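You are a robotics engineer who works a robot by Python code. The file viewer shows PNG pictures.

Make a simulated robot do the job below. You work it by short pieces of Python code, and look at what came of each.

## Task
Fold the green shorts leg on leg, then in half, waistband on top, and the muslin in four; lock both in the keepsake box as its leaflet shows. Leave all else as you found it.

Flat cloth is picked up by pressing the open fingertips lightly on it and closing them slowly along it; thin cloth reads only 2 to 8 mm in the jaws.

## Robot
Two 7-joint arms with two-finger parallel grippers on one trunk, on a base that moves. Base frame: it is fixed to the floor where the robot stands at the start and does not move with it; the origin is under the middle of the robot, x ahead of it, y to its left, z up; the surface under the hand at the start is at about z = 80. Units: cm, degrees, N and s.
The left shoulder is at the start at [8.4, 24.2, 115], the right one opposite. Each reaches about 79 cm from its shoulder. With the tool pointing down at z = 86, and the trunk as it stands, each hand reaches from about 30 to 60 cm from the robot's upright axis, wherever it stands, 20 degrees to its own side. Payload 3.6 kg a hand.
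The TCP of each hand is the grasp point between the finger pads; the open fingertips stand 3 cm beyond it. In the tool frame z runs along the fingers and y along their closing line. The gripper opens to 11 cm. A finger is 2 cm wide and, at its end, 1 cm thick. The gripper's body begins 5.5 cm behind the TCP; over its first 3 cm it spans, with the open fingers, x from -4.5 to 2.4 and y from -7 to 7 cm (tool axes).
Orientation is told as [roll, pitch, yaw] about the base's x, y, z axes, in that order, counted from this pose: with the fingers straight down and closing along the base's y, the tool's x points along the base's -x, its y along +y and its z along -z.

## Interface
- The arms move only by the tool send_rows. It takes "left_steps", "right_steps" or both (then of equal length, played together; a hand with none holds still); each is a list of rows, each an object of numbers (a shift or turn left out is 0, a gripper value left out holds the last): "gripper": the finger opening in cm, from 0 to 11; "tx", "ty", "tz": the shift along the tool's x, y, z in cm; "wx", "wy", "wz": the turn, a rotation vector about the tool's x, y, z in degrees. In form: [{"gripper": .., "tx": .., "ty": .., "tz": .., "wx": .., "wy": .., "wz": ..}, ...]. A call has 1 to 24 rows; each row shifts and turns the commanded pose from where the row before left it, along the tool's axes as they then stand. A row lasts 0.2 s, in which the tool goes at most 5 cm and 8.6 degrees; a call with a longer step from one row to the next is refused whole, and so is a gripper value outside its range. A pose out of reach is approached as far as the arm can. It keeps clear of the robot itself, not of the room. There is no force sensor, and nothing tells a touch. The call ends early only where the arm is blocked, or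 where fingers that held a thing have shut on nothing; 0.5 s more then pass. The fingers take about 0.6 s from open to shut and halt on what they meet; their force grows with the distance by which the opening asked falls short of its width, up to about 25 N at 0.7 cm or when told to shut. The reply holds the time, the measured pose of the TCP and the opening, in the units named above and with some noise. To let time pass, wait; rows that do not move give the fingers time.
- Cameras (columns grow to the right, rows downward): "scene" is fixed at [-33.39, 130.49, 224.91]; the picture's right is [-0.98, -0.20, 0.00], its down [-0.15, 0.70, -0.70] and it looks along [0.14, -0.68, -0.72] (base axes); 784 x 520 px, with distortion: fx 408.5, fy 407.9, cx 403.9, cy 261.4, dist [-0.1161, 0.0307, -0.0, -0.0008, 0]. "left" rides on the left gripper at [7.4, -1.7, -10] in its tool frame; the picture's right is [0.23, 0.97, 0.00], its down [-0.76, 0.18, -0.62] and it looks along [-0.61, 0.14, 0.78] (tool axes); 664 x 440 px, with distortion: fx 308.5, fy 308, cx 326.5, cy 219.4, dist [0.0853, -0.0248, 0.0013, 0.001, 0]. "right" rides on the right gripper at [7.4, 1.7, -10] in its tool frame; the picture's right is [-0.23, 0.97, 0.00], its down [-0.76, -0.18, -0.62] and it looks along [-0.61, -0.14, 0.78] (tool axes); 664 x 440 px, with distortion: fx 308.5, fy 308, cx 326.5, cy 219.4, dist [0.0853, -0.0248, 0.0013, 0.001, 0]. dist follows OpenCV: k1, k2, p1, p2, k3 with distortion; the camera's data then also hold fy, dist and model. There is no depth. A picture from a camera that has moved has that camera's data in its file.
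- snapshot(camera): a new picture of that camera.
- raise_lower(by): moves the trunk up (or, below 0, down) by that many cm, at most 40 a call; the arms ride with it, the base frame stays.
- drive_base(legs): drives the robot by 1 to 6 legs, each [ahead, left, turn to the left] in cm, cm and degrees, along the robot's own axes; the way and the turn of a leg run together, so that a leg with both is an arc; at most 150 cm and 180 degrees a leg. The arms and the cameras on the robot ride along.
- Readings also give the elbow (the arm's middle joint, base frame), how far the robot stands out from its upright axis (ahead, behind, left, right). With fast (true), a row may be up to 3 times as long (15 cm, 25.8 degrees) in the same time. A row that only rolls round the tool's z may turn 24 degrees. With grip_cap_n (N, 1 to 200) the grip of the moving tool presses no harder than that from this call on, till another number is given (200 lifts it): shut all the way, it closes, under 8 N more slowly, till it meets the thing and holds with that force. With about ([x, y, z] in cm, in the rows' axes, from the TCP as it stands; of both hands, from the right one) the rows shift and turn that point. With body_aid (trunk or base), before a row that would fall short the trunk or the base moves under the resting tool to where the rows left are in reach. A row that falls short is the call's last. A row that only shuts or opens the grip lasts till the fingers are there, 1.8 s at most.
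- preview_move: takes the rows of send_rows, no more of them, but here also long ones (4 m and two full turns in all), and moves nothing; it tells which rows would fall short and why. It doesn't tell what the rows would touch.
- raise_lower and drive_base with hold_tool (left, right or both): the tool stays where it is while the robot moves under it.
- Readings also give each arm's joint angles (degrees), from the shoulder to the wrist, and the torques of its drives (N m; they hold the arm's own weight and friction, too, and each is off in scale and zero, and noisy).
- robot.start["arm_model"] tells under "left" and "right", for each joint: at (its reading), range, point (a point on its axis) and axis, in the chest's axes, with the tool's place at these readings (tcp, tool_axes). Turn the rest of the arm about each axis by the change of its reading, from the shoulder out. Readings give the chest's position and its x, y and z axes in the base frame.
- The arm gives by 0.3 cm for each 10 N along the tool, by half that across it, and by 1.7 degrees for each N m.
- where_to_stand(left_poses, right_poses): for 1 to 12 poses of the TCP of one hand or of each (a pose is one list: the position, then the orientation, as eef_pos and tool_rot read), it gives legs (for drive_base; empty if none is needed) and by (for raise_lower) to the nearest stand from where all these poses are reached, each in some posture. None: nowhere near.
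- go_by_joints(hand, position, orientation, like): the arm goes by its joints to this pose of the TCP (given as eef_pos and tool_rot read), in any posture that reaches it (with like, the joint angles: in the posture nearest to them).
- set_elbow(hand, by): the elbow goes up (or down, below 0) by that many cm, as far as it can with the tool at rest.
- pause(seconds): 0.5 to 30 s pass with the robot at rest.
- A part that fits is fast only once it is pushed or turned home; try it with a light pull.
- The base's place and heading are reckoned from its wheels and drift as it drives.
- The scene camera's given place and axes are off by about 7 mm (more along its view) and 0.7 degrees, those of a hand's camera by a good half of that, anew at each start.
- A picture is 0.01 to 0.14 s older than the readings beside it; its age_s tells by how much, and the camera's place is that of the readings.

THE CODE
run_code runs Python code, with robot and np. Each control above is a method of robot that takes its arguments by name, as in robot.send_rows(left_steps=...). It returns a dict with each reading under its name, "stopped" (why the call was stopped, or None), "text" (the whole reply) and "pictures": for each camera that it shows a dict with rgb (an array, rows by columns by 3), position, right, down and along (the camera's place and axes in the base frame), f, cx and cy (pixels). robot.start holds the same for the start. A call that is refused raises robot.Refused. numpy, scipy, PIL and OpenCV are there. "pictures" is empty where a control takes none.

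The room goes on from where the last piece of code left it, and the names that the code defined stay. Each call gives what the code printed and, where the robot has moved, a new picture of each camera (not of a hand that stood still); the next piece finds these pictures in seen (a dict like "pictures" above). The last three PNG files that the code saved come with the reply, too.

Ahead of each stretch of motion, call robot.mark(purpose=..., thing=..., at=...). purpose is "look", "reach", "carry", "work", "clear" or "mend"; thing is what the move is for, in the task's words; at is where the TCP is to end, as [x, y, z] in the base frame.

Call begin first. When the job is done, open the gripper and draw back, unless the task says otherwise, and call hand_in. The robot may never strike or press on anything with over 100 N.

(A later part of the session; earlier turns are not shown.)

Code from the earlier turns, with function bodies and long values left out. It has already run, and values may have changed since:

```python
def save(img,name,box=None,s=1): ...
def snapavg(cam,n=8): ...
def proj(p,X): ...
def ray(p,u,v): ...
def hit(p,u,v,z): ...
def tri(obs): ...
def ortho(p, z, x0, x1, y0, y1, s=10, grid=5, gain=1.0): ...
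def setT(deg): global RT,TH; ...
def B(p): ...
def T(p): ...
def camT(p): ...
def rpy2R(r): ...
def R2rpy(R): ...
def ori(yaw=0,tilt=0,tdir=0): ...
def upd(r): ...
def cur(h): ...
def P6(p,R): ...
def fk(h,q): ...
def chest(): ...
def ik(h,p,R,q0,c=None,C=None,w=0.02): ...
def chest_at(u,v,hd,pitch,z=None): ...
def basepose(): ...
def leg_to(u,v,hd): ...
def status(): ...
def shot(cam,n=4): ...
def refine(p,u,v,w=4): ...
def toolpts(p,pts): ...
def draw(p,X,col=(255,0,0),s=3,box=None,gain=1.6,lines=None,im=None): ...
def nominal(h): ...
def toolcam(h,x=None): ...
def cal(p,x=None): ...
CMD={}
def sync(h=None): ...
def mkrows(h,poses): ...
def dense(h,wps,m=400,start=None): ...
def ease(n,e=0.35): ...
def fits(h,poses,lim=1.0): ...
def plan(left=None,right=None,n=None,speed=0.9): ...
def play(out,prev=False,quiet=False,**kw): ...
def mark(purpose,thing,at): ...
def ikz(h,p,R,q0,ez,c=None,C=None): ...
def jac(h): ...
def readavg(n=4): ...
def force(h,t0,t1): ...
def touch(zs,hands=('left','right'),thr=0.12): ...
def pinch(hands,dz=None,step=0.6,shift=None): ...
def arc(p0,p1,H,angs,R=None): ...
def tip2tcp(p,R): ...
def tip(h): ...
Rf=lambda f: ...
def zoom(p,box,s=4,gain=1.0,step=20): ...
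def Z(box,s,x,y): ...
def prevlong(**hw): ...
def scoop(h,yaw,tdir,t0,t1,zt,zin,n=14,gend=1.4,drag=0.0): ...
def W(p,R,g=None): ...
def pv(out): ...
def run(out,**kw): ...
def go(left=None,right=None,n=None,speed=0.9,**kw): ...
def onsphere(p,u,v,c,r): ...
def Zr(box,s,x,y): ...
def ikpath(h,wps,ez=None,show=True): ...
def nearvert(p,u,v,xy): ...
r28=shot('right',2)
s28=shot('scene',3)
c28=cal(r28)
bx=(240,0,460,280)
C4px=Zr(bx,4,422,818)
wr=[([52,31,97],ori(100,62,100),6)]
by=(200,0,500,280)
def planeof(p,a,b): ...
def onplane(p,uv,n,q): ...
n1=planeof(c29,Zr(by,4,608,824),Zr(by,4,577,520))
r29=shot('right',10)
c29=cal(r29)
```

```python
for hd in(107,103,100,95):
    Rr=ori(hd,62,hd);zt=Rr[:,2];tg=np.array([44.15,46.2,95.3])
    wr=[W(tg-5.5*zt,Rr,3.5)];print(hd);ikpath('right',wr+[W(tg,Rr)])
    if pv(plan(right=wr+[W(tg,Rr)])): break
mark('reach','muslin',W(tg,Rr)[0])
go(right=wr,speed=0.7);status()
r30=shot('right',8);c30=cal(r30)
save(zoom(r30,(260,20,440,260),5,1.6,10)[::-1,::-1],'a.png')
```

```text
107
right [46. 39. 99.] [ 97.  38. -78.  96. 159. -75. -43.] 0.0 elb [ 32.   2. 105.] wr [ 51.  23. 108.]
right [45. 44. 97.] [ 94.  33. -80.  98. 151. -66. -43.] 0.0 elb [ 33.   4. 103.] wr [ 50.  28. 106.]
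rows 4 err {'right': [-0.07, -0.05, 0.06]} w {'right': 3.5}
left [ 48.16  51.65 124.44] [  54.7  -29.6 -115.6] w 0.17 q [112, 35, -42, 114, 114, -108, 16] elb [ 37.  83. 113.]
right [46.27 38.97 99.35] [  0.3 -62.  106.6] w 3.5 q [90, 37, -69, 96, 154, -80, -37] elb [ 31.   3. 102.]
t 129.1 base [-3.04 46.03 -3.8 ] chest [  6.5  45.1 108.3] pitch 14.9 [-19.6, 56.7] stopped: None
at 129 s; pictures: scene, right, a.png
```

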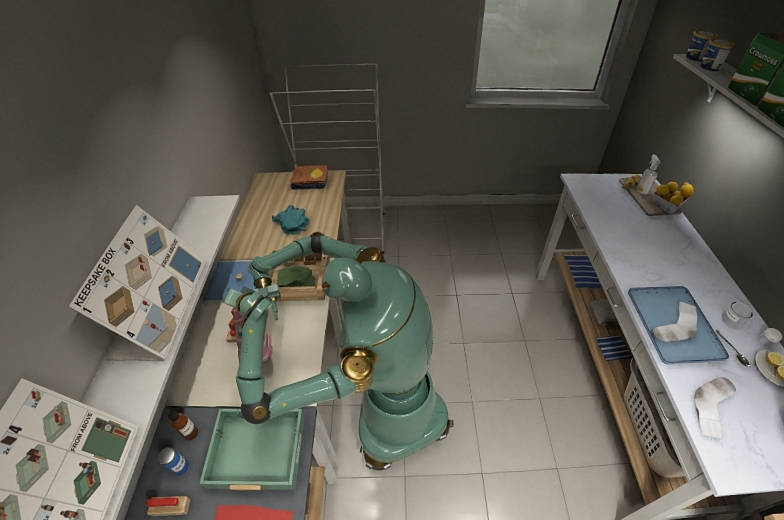

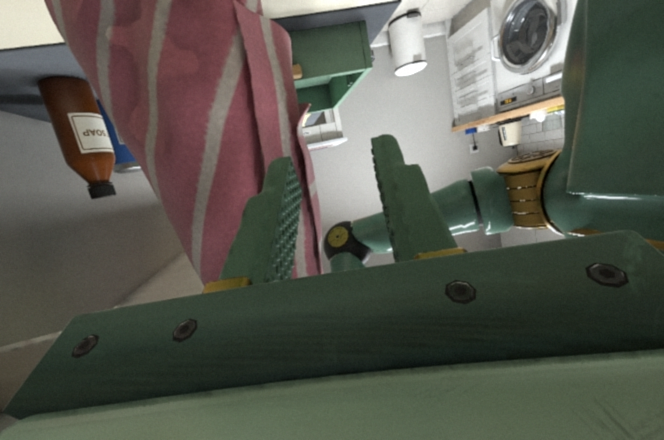

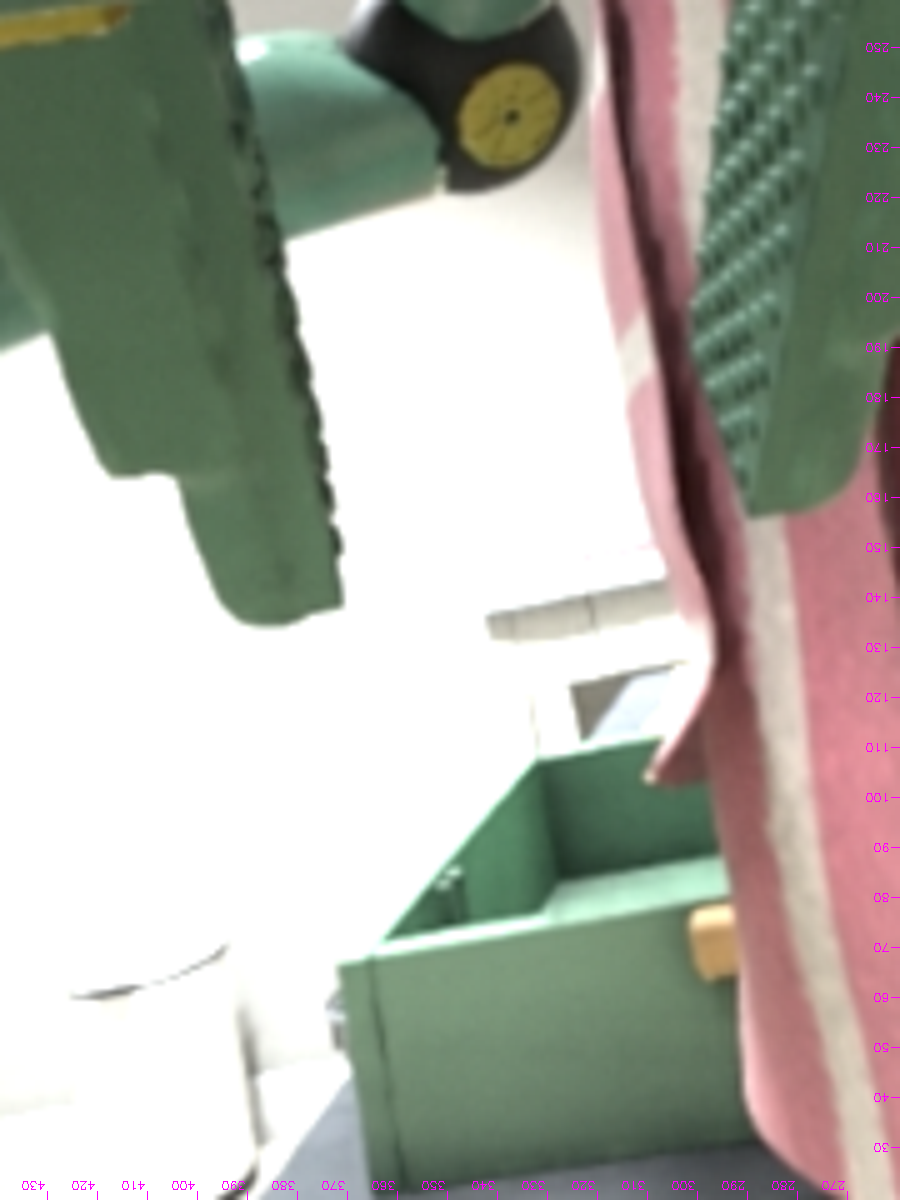

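```python
bz=(260,20,440,260);b29=(355,95,415,225);b28=(365,85,425,215)
o28=lambda x,y:(c28,*Zr(b28,8,x,y));o29=lambda x,y:(c29,*Zr(b29,8,x-480,y));o30=lambda x,y:(c30,*Zr(bz,5,x,y))
for n,o in[('tip',[o29(680,712),o30(645,778)]),('tip3',[o28(290,775),o29(680,712),o30(645,778)]),('kink',[o29(755,580),o30(716,650)]),('kink3',[o28(333,665),o29(755,580),o30(716,650)]),('stripe-1 edge',[o28(262,400),o30(650,330)])]:
    X,e=tri(o);print(n,np.round(X,2),np.round(e,1).tolist())
n1=planeof(c30,Zr(bz,5,772,560),Zr(bz,5,800,880))
print('stripe1',[np.round(onplane(c29,Zr(by,4,*a),n1,c30['position']),1) for a in((535,720),(525,600),(517,500))])
print(np.round(tip('right'),2))
```

```text
tip [45.26 45.96 94.33] [[0.6, -0.6], [-0.8, 0.8]]
tip3 [45.4  45.41 94.39] [[0.2, 0.0], [0.9, -0.1], [-1.6, 0.1]]
kink [46.34 45.88 95.53] [[0.0, -0.0], [-0.0, 0.0]]
kink3 [46.34 45.86 95.54] [[0.0, -0.2], [0.0, 0.1], [-0.1, 0.2]]
stripe-1 edge [46.26 46.88 99.3 ] [[-0.0, 0.4], [0.0, -0.8]]
stripe1 [array([46.2, 48.5, 90.8]), array([46.7, 47.5, 93.4]), array([47. , 46.7, 95.6])]
[45.57 41.56 97.88]
at 129 s; pictures: none, as the robot has not moved
```

```python
Rr=ori(97,62,97);ey=Rr[:,1]   # +y points toward the robot
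def padR(p,g=3.5): return W(np.array(p)+ey*g/2,Rr,g)
go(right=[padR([46.9,44.2,96.1]),padR([46.9,46.0,95.4]),padR([47.7,48.2,95.1])],n=9)
r=upd(robot.pause(seconds=0.6))
r31=shot('right',4);c31=cal(r31)
save(zoom(r31,(240,20,440,260),5,1.6,10)[::-1,::-1],'a.png')
```

```text
rows 9 err {'right': [-0.04, 0.02, 0.0]} w {'right': 3.5}
at 133 s; pictures: scene, right, a.png
```

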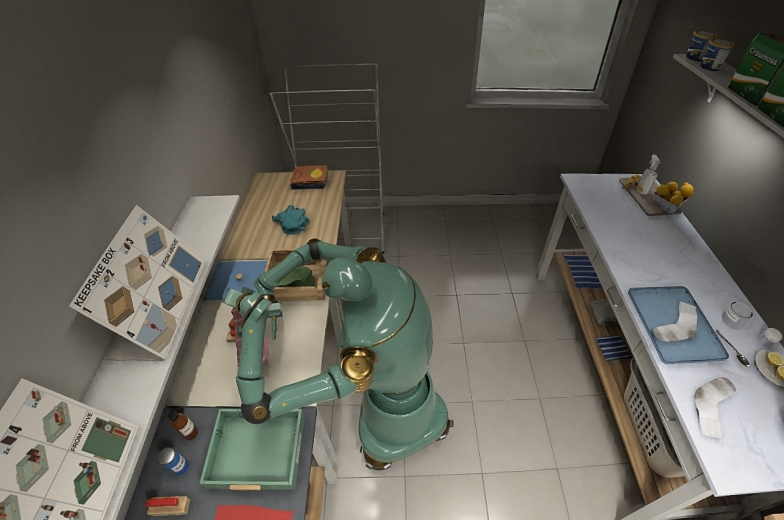

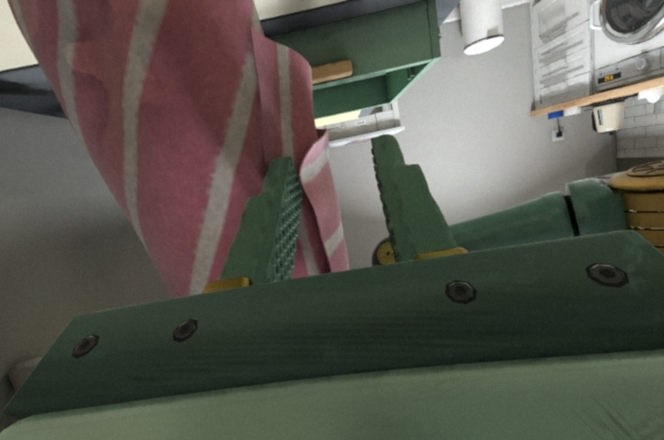

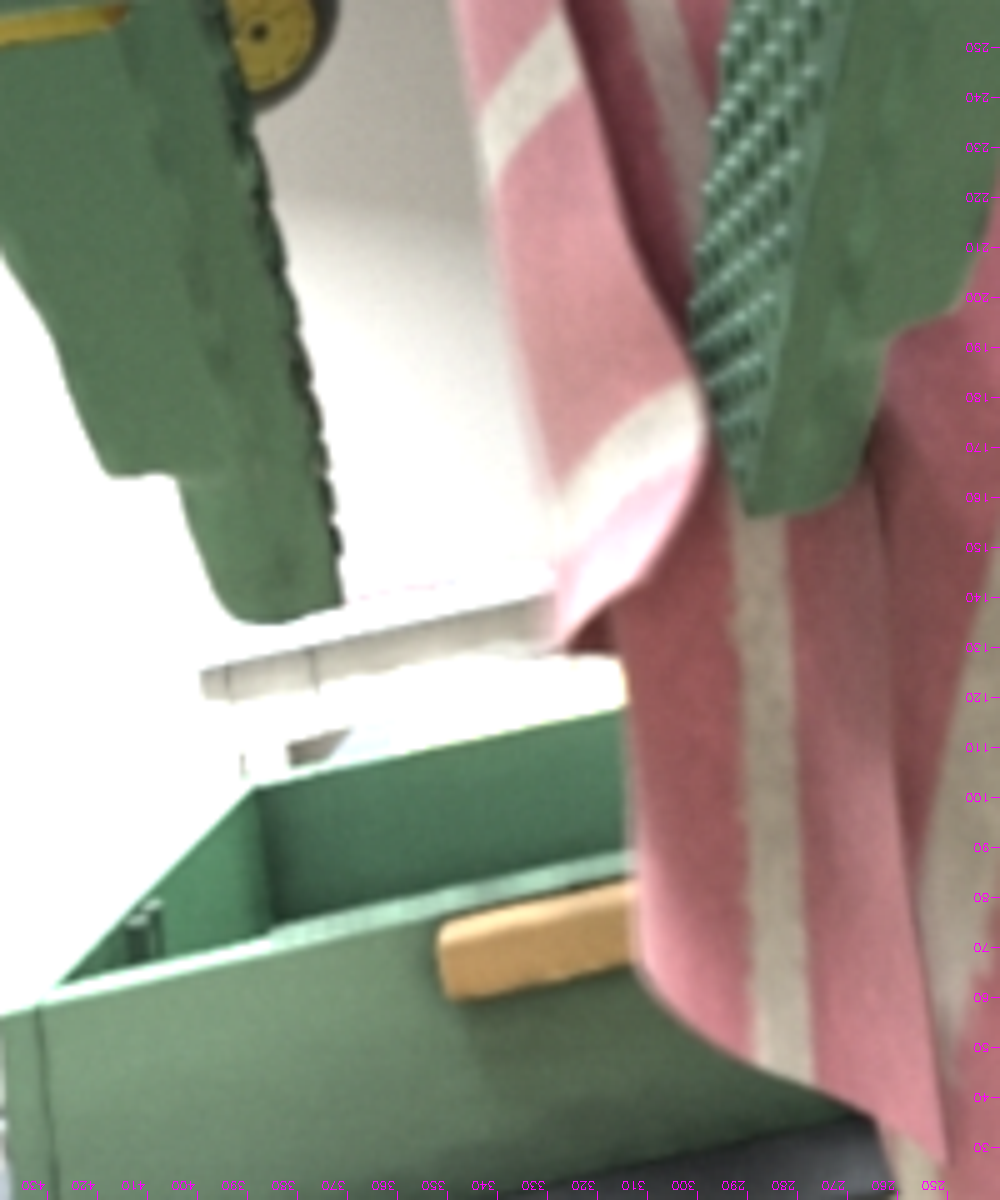

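```python
Rr=ori(103,72,103);ey=Rr[:,1]
mark('mend','muslin',padR([44.5,42,92.8])[0])
go(right=[(CMD['right'][0]-np.array([1.0,4.5,-0.5]),CMD['right'][1]),padR([45.0,41.5,93.0])],speed=0.45)
r=upd(robot.pause(seconds=1.5));status()
r32=shot('right',4);c32=cal(r32)
b32=(220,20,420,260);save(zoom(r32,b32,5,1.6,10)[::-1,::-1],'a.png')
Xs=np.array([[45.3,45.7,94.35],[46.34,45.86,95.5],[48.1,44.7,89.3],[46.7,46.4,89.5]]);print(np.round(proj(c32,Xs),1))
```

```text
rows 7 err {'right': [-0.09, -0.04, -0.04]} w {'right': 3.5}
left [ 48.16  51.65 124.45] [  54.7  -29.6 -115.6] w 0.17 q [112, 35, -42, 114, 113, -108, 16] elb [ 37.  83. 113.]
right [43.87 38.31 93.94] [ -0.6 -72.3 103.3] w 3.5 q [74, 42, -64, 103, 150, -69, -48] elb [27.  0. 96.]
t 136.3 base [-3.04 46.03 -3.8 ] chest [  6.5  45.1 108.4] pitch 14.8 [-19.6, 56.7] stopped: None
[[293.  183.5]
 [281.3 204.6]
 [214.3 105.2]
 [246.2 104.4]]
at 136 s; pictures: scene, right, a.png
```

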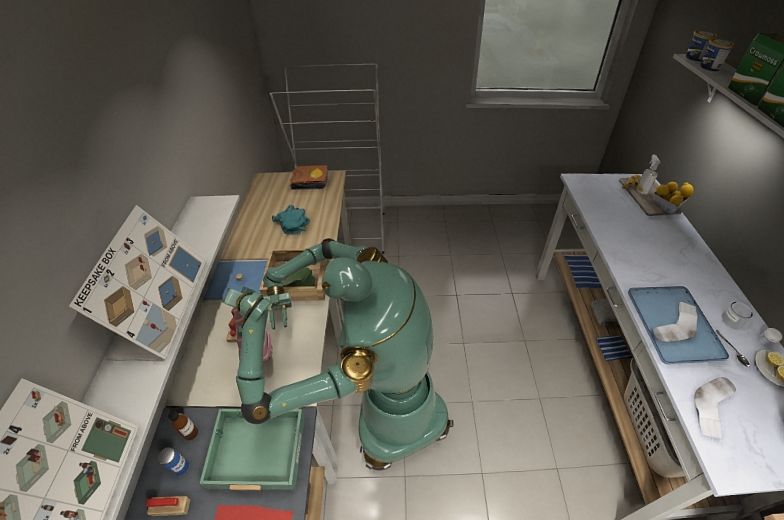

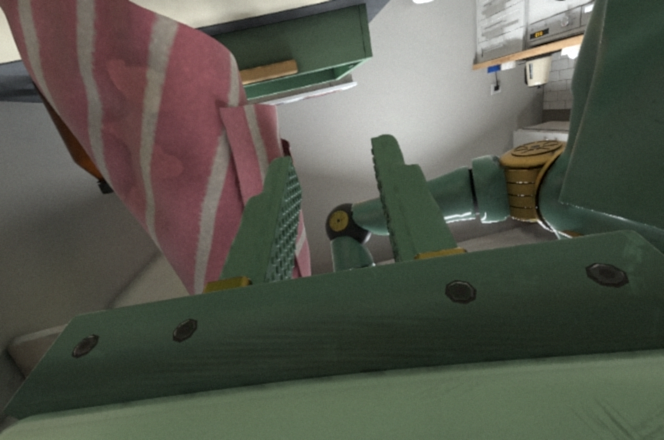

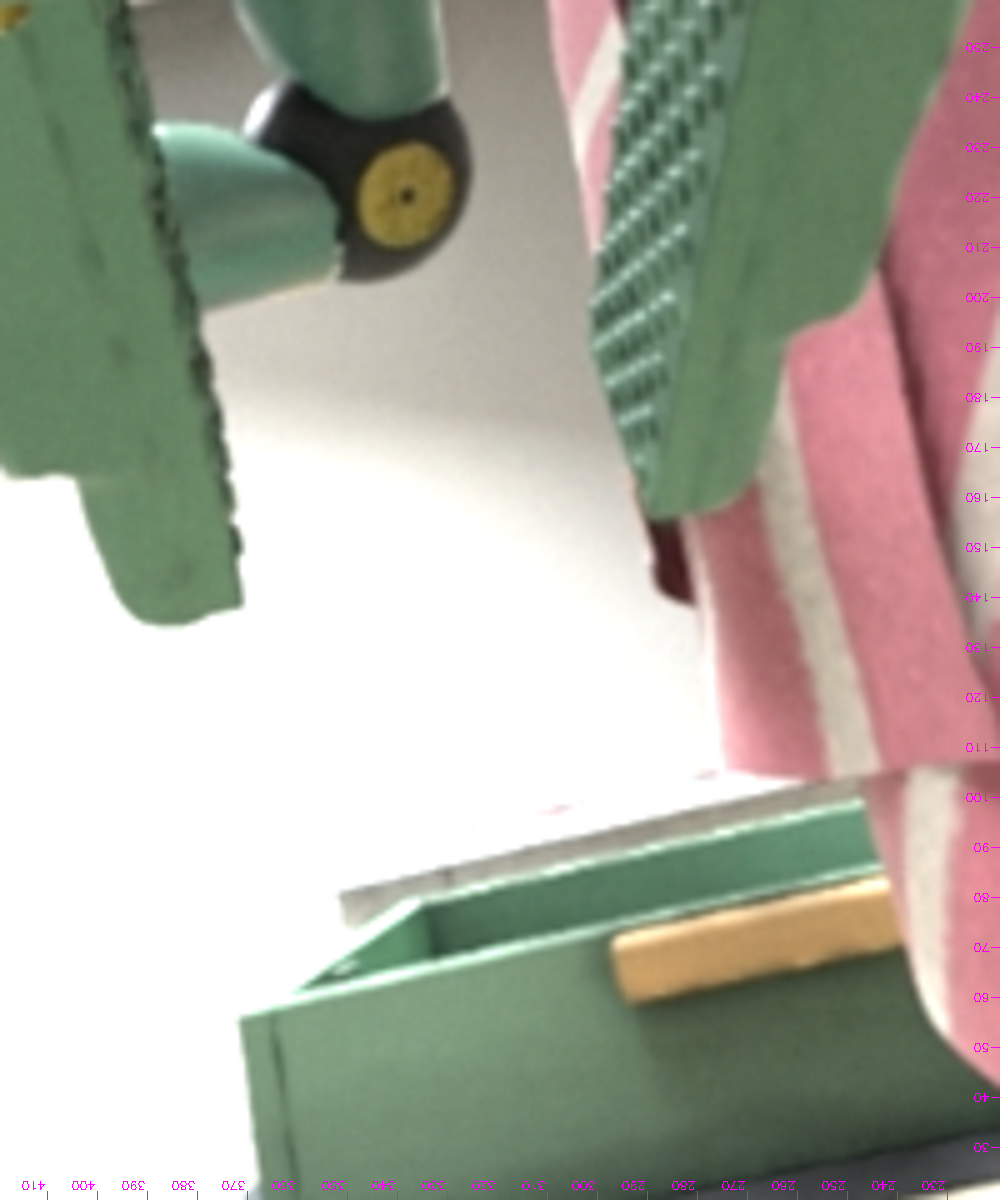

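```python
zl=cur('left')[0][2];r=upd(robot.raise_lower(by=7));sync();status();dzl=cur('left')[0][2]-zl;print(dzl)
up=np.array([0,0,dzl])
mark('reach','muslin',padR(np.array([52.5,51,91.5])+up)[0])
wr=[padR(np.array([44.6,44.5,90.7])+up),padR(np.array([43.7,50.0,90.6])+up)]
go(right=wr,speed=0.5);r33=shot('right',3)
go(right=[padR(np.array([52.5,51.5,91.6])+up)],n=9);r=upd(robot.pause(seconds=0.6));status()
r34=shot('right',4);b34=(220,20,440,270)
save(np.hstack([zoom(r33,b34,3,1.6,20)[::-1,::-1],zoom(r34,b34,3,1.6,20)[::-1,::-1]]),'a.png')
```

```text
left [ 48.33  51.66 131.37] [  54.6  -29.8 -115.4] w 0.17 q [115, 40, -56, 109, 111, -91, 6] elb [ 33.  86. 123.]
right [ 43.97  38.28 100.88] [  0.  -72.3 102.7] w 3.5 q [59, 32, -45, 96, 144, -86, -37] elb [25.  5. 99.]
t 137.7 base [-3.04 46.03 -3.8 ] chest [  3.9  45.3 115.3] pitch 10.4 [-26.6, 49.7] stopped: None
6.920000000000002
rows 5 err {'right': [-0.12, 0.08, 0.08]} w {'right': 3.5}
rows 9 err {'right': [-0.13, 0.08, 0.08]} w {'right': 3.5}
left [ 48.17  51.68 131.51] [  54.6  -29.8 -115.4] w 0.17 q [116, 40, -56, 109, 111, -91, 6] elb [ 33.  86. 123.]
right [51.35 48.4  99.54] [ -0.3 -71.8 103.4] w 3.5 q [68, 10, -49, 68, 138, -88, -43] elb [ 31.  16. 100.]
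t 142.6 base [-3.04 46.03 -3.8 ] chest [  3.8  45.4 115.3] pitch 10.4 [-26.6, 49.7] stopped: None
at 143 s; pictures: scene, right, left, a.png
```

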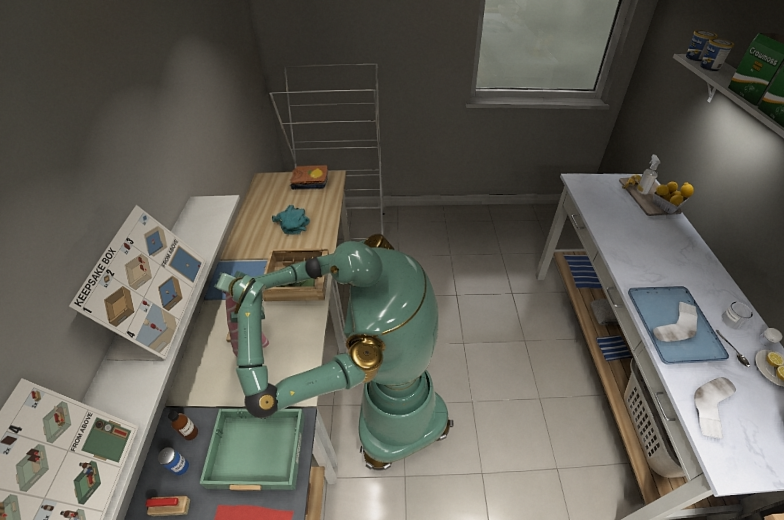

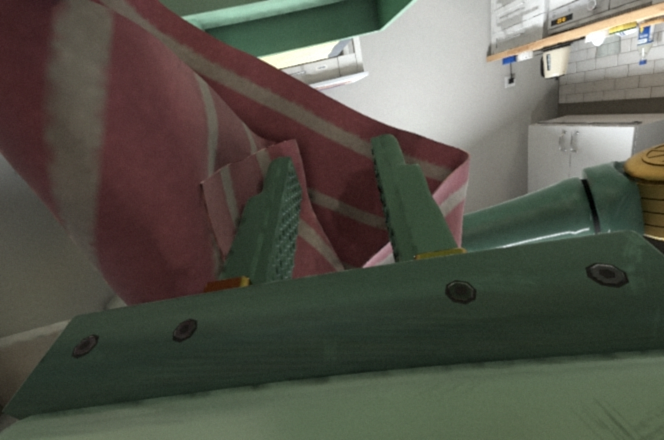

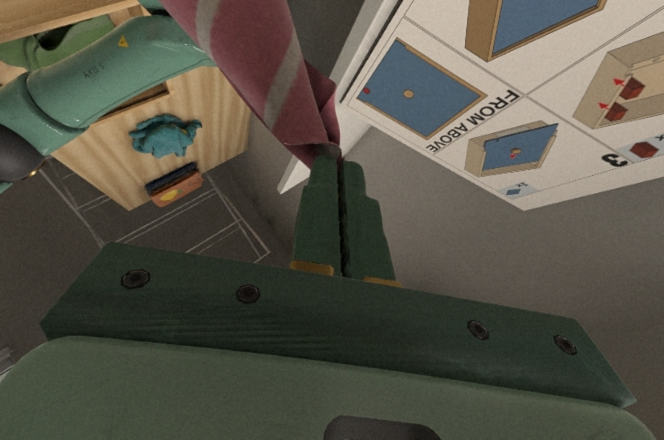

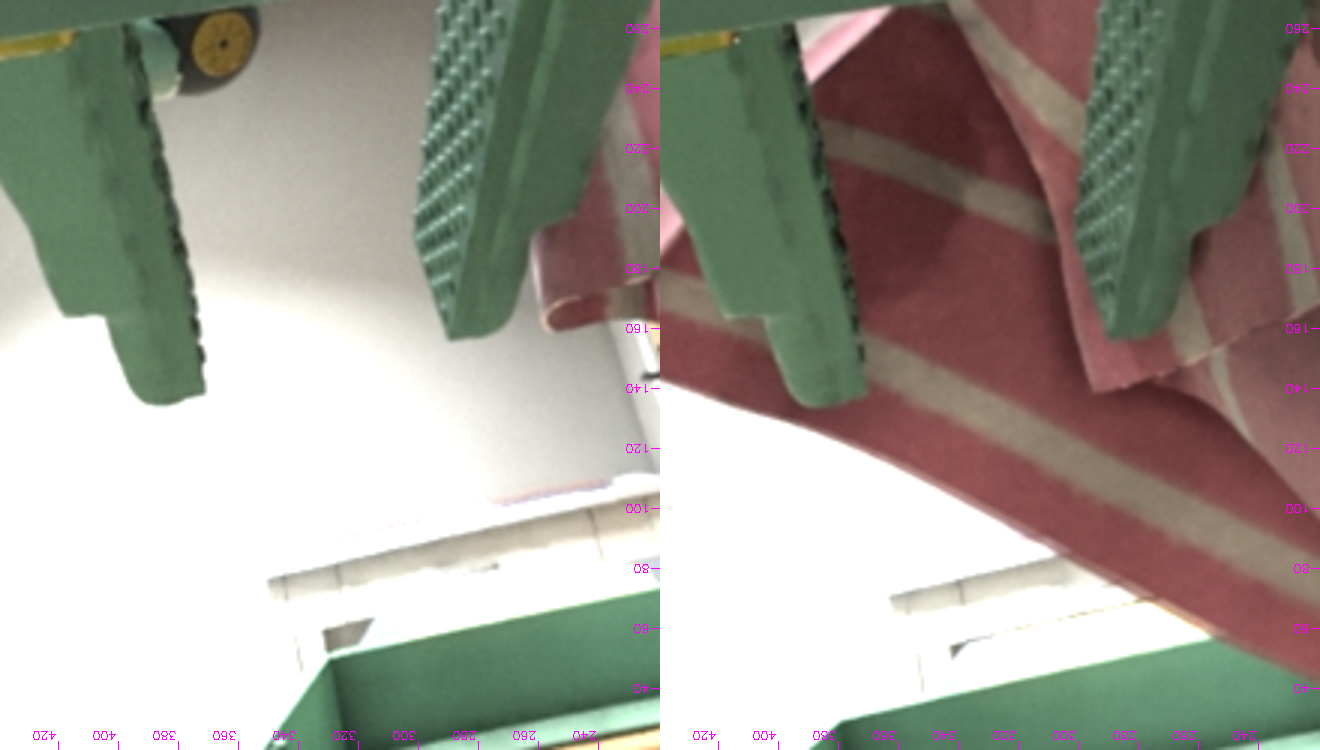

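```python
c34=cal(r34);tl=tip('left');print(np.round(tl,1),np.round(c34['position'],1),np.round(tip('right'),1))
def along(p,u,v,ds): return [np.round(p['position']+ray(p,u,v)*d,1).tolist()+[round(float(np.linalg.norm(p['position']+ray(p,u,v)*d-tl)),1)] for d in ds]
for n,uv in dict(fold=(468,152),e3=(463,245),sil=(365,265),c4=(203,184),pleat=(296,139)).items(): print(n,along(c34,*uv,(10,13,16,19,22,25)))
s34=shot('scene',6);save(np.clip(s34['rgb']*1.4,0,255),'a.png',(205,270,305,380),9)
save(zoom(r34,(330,110,530,290),6,1.7,20)[::-1,::-1],'b.png')
```

```text
[ 50.2  49.8 129.9] [52.7 37.2 96.1] [50.8 51.1 98.5]
fold [[47.7, 45.6, 98.2, 32.1], [46.2, 48.1, 98.8, 31.4], [44.7, 50.7, 99.4, 31.0], [43.2, 53.2, 100.0, 30.8], [41.6, 55.7, 100.7, 31.0], [40.1, 58.2, 101.3, 31.4]]
e3 [[48.4, 45.0, 100.7, 29.7], [47.1, 47.3, 102.0, 28.1], [45.8, 49.7, 103.4, 26.8], [44.5, 52.0, 104.8, 25.8], [43.2, 54.3, 106.2, 25.1], [41.9, 56.6, 107.6, 24.7]]
sil [[51.2, 45.8, 100.9, 29.2], [50.7, 48.4, 102.4, 27.5], [50.2, 51.0, 103.9, 26.0], [49.8, 53.6, 105.3, 24.8], [49.3, 56.1, 106.8, 23.9], [48.9, 58.7, 108.3, 23.4]]
c4 [[55.3, 46.8, 97.4, 33.0], [56.0, 49.7, 97.8, 32.6], [56.8, 52.5, 98.2, 32.5], [57.6, 55.4, 98.6, 32.6], [58.4, 58.3, 99.0, 33.0], [59.2, 61.1, 99.4, 33.7]]
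pleat [[52.3, 47.2, 96.8, 33.3], [52.1, 50.2, 97.0, 32.9], [52.0, 53.2, 97.2, 32.9], [51.9, 56.2, 97.4, 33.1], [51.8, 59.2, 97.7, 33.6], [51.6, 62.1, 97.9, 34.3]]
at 143 s; pictures: a.png, b.png
```

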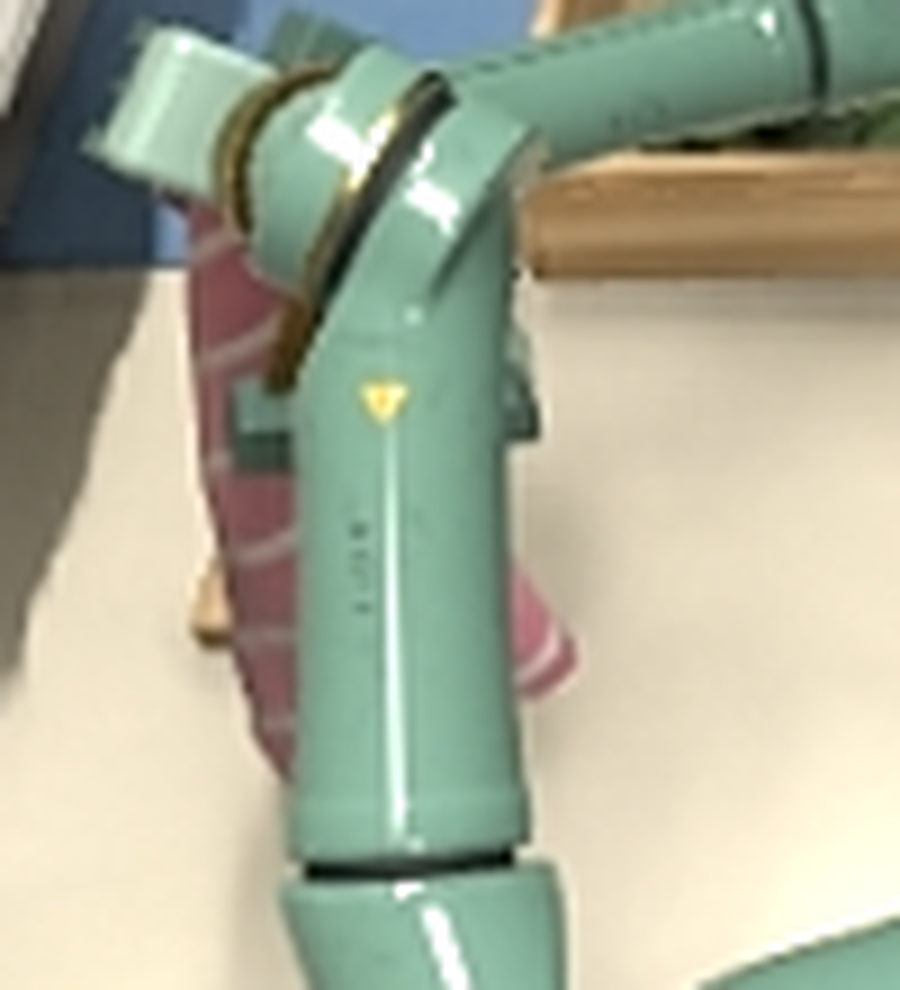

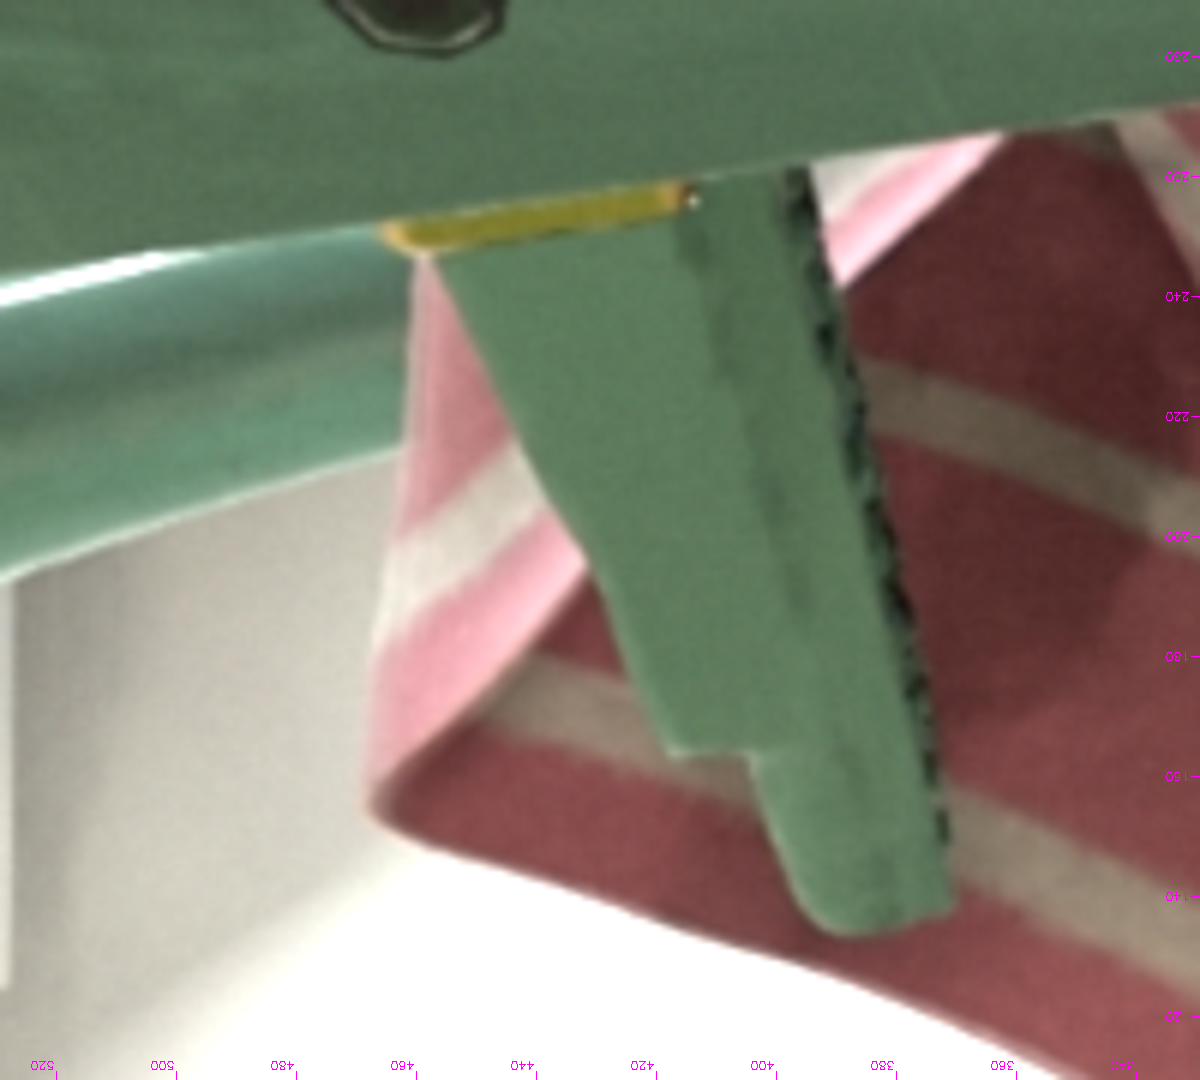

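```python
pR=np.array([52.5,51.5,91.6])+up
go(right=[padR(pR,9.0)],n=5)
go(right=[padR(pR+[0,0,1.8],9.0)],n=3);r=upd(robot.pause(seconds=0.5))
r35=shot('right',4);c35=cal(r35)
save(zoom(r35,(200,90,530,300),4,1.7,20)[::-1,::-1],'b.png')
```

```text
rows 5 err {'right': [-0.08, 0.0, 0.11]} w {'right': 8.99}
rows 3 err {'right': [-0.13, 0.05, 0.08]} w {'right': 8.99}
at 147 s; pictures: scene, right, b.png
```

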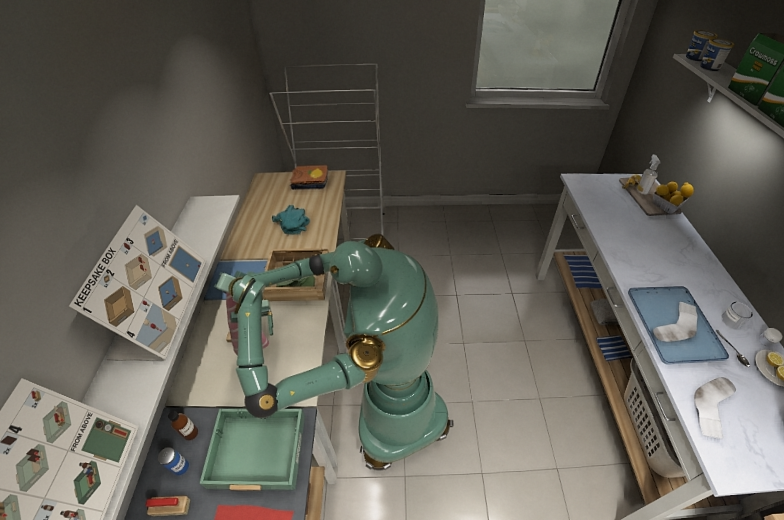

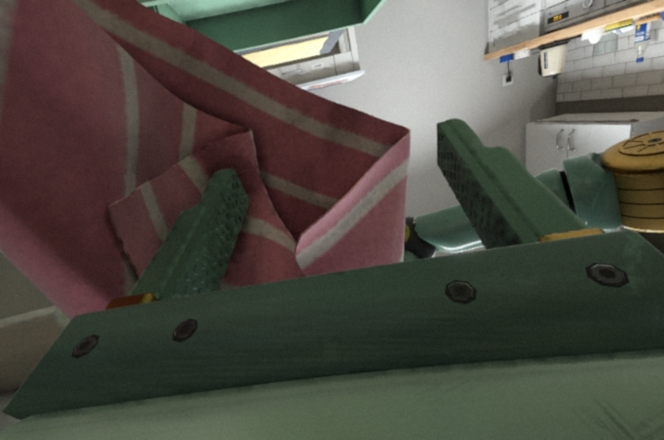

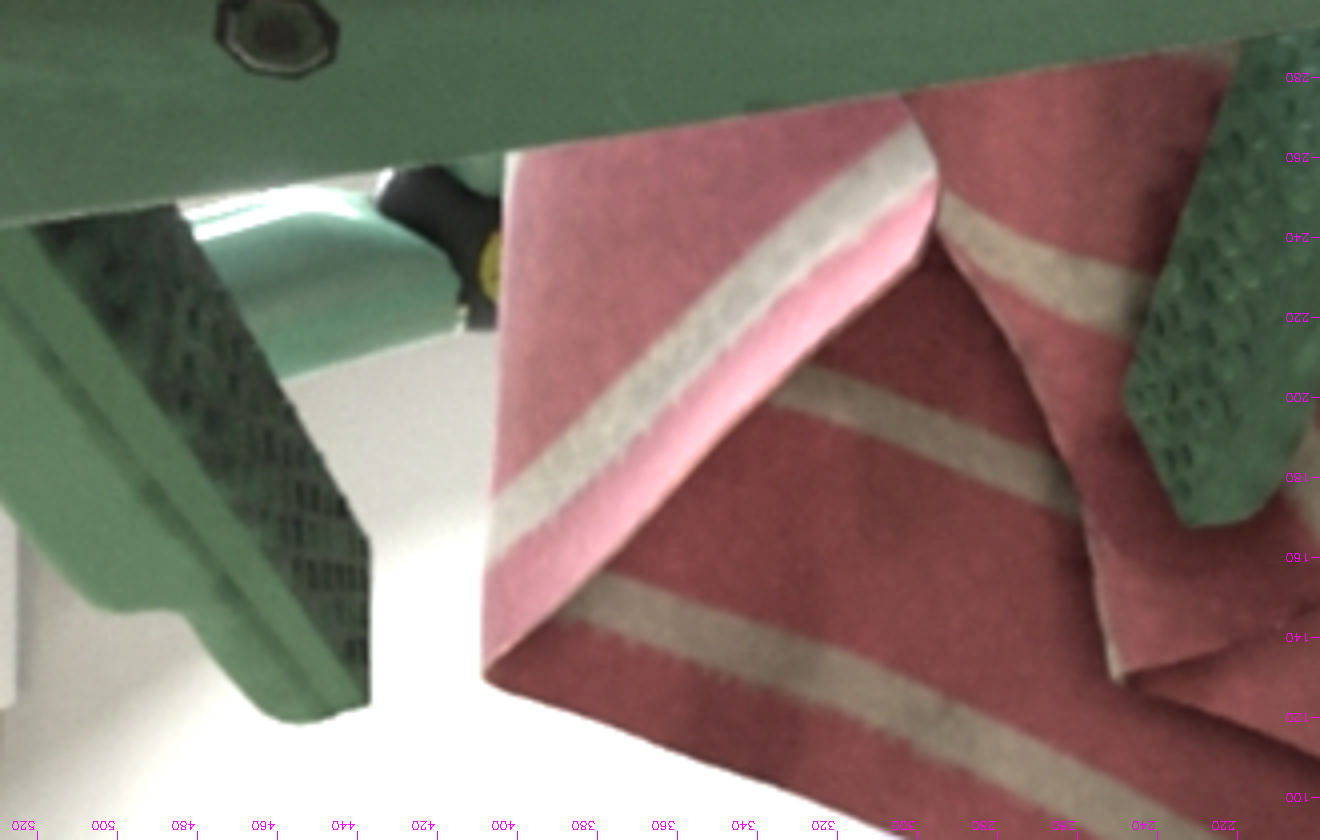

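```python
for n,uv in dict(corner=(298,233),mid=(350,187),fold=(408,128),pleatfold=(295,240),pleat2=(262,180)).items(): print(n,along(c35,*uv,(9,11,13,15,17,20)))
pR2=pR+[0,0,1.8]
go(right=[padR(pR2+[0.0,-1.0,0.4],3.6)],n=7);r=upd(robot.pause(seconds=0.5))
r36=shot('right',4);c36=cal(r36)
save(zoom(r36,(200,90,480,300),4,1.8,20)[::-1,::-1],'b.png')
```

```text
corner [[50.2, 45.0, 101.0, 29.3], [50.3, 46.9, 101.7, 28.3], [50.3, 48.7, 102.4, 27.5], [50.4, 50.6, 103.1, 26.8], [50.5, 52.5, 103.8, 26.2], [50.5, 55.3, 104.9, 25.6]]
mid [[48.4, 45.2, 100.1, 30.2], [48.1, 47.1, 100.6, 29.5], [47.7, 49.0, 101.1, 28.9], [47.4, 50.9, 101.6, 28.4], [47.1, 52.8, 102.1, 28.1], [46.6, 55.6, 102.9, 27.8]]
fold [[46.6, 44.9, 98.8, 31.6], [45.9, 46.7, 99.1, 31.3], [45.1, 48.6, 99.3, 31.0], [44.4, 50.4, 99.5, 30.9], [43.7, 52.3, 99.7, 30.9], [42.6, 55.0, 100.1, 31.2]]
pleatfold [[50.3, 44.9, 101.2, 29.1], [50.4, 46.8, 101.9, 28.1], [50.5, 48.6, 102.6, 27.3], [50.6, 50.5, 103.4, 26.5], [50.7, 52.3, 104.1, 25.9], [50.8, 55.1, 105.2, 25.2]]
pleat2 [[50.8, 45.4, 99.3, 30.9], [51.0, 47.4, 99.7, 30.3], [51.2, 49.3, 100.0, 29.9], [51.4, 51.3, 100.3, 29.6], [51.6, 53.3, 100.7, 29.4], [51.9, 56.2, 101.2, 29.4]]
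rows 7 err {'right': [-0.09, 0.1, 0.12]} w {'right': 3.42}
at 149 s; pictures: scene, right, b.png
```

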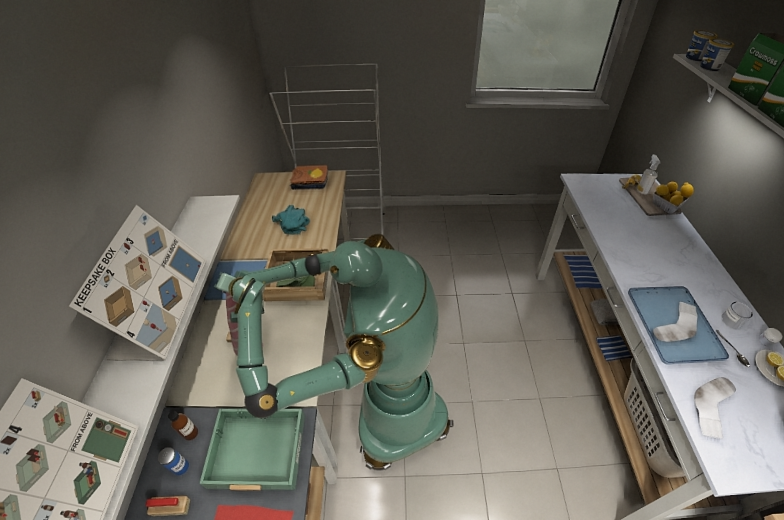

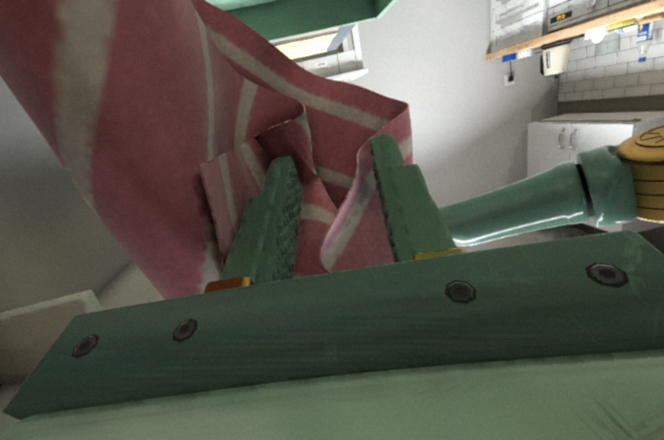

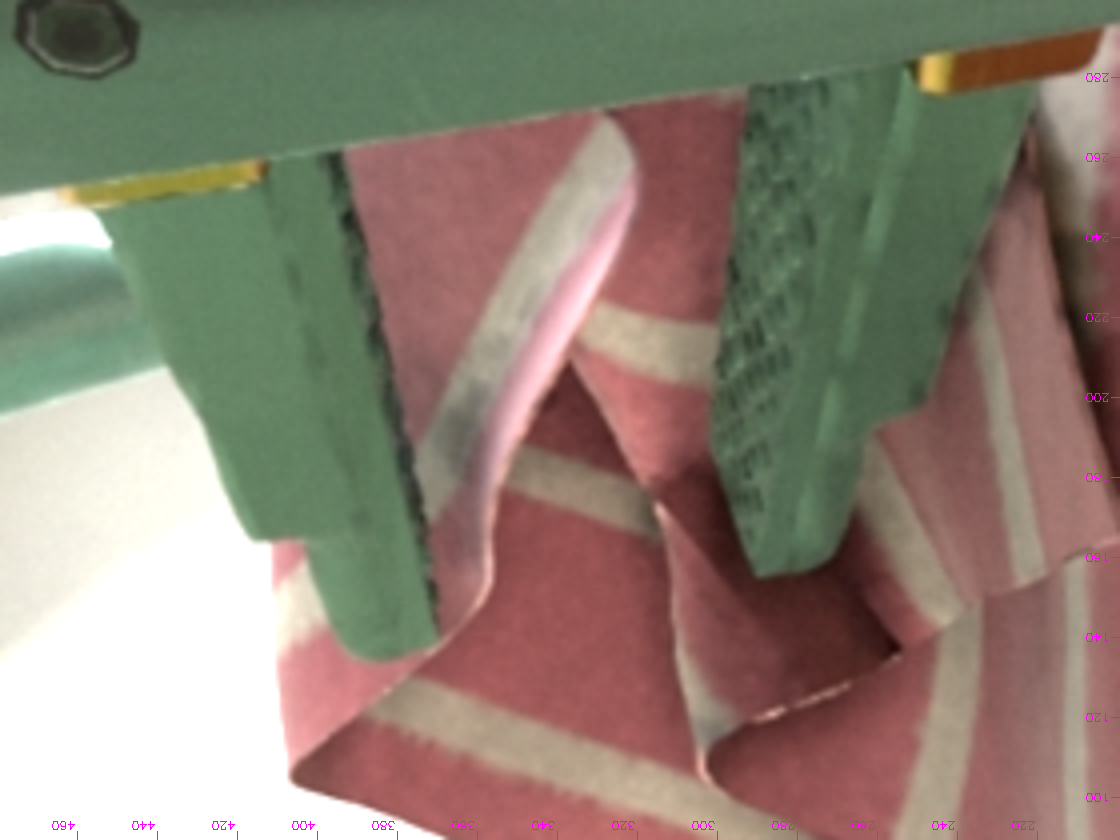

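```python
pR3=pR2+[0.0,-1.0,0.4]
o=[padR(pR3+np.array([-0.3,-0.5,0.1])*f,g) for f,g in((0.25,2.9),(0.5,2.2),(0.75,1.4),(1,0),(1,0))]
run({'right':o});status()
r37=shot('right',4)
save(zoom(r37,(200,60,480,300),4,1.8,20)[::-1,::-1],'b.png')
```

```text
rows 5 err {'right': [-0.1, 0.01, 0.09]} w {'right': 0.17}
left [ 48.16  51.67 131.53] [  54.7  -29.8 -115.5] w 0.17 q [116, 40, -56, 109, 111, -91, 6] elb [ 33.  86. 123.]
right [ 52.75  47.23 101.84] [ -0.2 -71.8 103.3] w 0.17 q [72, 10, -48, 64, 141, -91, -41] elb [ 32.  16. 102.]
t 150.5 base [-3.04 46.03 -3.8 ] chest [  3.8  45.3 115.3] pitch 10.4 [-26.6, 49.7] stopped: None
at 152 s; pictures: scene, right, b.png
```

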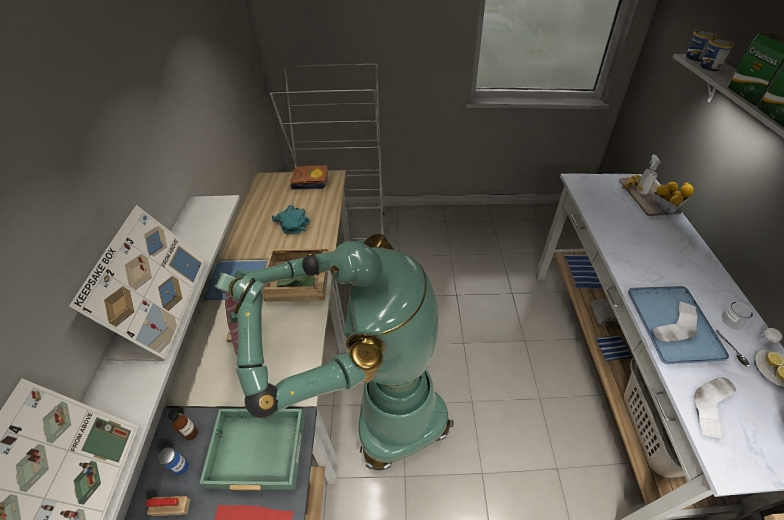

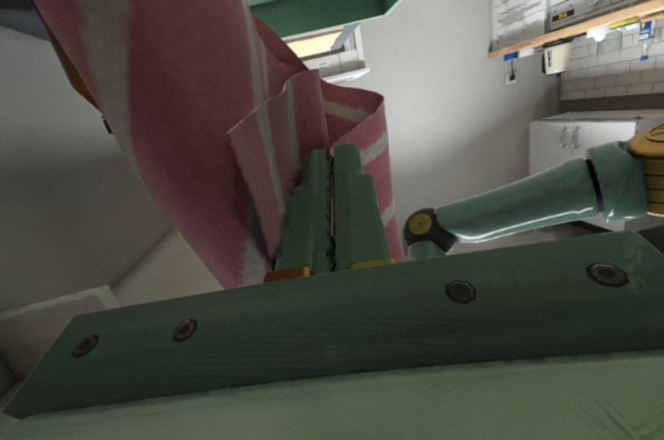

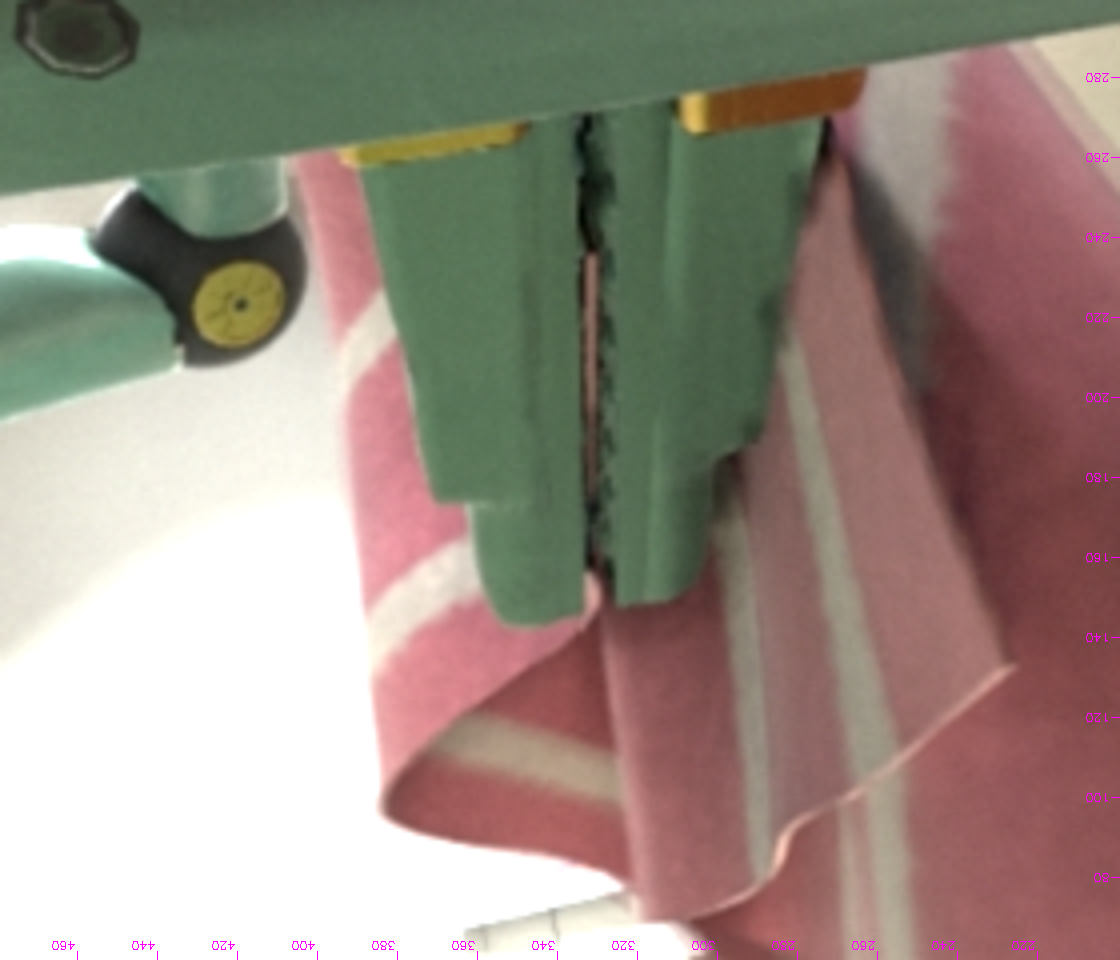

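```python
def edgeR(p,R): return p-0.6*R[:,2]-1.0*R[:,0]
def tipof(p,R): return p+3*R[:,2]
print('now',np.linalg.norm(edgeR(*CMD['right'][:2])-tip('left')))
wl=[W([47,52,124],ori(-50,52,-30)),W([42,54.5,117],ori(-5,42,-10))]
wr=[([47,35,108],ori(97,45,80)),([40.5,27.5,116.5],ori(90,25,15))]
out=plan(left=wl,right=wr,speed=0.6)
print([round(float(np.linalg.norm(edgeR(b[0],b[1])-tipof(a[0],a[1]))),1) for a,b in zip(out['left'],out['right'])])
ikpath('left',wl);ikpath('right',wr);print(pv(out))
```

```text
now 27.267666733473842
[26.6, 26.0, 25.4, 24.8, 24.2, 23.8, 23.4, 23.1, 22.9, 22.7, 22.6, 22.7, 23.0, 23.3, 23.6, 24.1, 24.5, 24.9, 25.4, 25.8, 26.1]
left [ 45.  53. 126.] [126.  44. -71. 121. 112. -98.  67.] 0.0 elb [ 30.  87. 126.] wr [ 32.  61. 138.]
left [ 40.  55. 119.] [ 142.   41.  -91.  132.  122. -103.  124.] 0.0 elb [ 28.  86. 132.] wr [ 28.  57. 133.]
right [ 47  35 108] [ 80.  37. -50. 105. 125. -93. -10.] 0.0 elb [ 28.   3. 108.] wr [ 45.  22. 121.]
right [ 40.  28. 116.] [ 117.   45.  -71.  121.  136. -120.   25.] 0.0 elb [ 25.  -0. 123.] wr [ 33.  25. 134.]
True
at 152 s; pictures: scene
```

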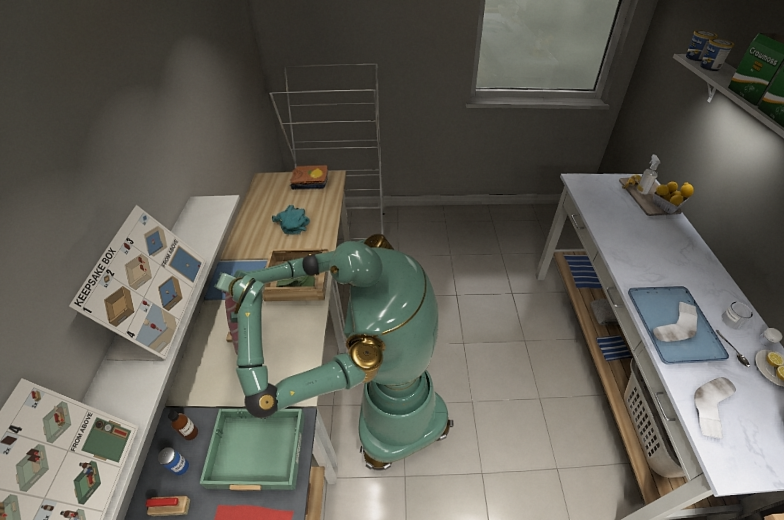

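```python
mark('work','muslin',wr[-1][0])
run(out);r=upd(robot.pause(seconds=1.2));status()
r38=shot('right',3);l38=shot('left',3);s38=shot('scene',4)
save(np.clip(s38['rgb']*1.4,0,255),'a.png',(205,250,345,400),7)
```

```text
rows 21 err {'left': [-0.16, 0.07, 0.14], 'right': [-0.08, 0.0, 0.04]} w {'left': 0.17, 'right': 0.17}
left [ 39.86  54.91 119.38] [ -4.2 -41.8  -3.5] w 0.17 q [141, 40, -89, 132, 123, -105, 125] elb [ 28.  86. 132.]
right [ 40.42  27.51 116.53] [-24.4  -6.3  91.6] w 0.17 q [119, 45, -72, 121, 136, -119, 24] elb [ 25.  -1. 123.]
t 158.1 base [-3.04 46.03 -3.8 ] chest [  3.8  45.3 115.2] pitch 10.4 [-26.6, 49.7] stopped: None
at 159 s; pictures: scene, right, left, a.png
```

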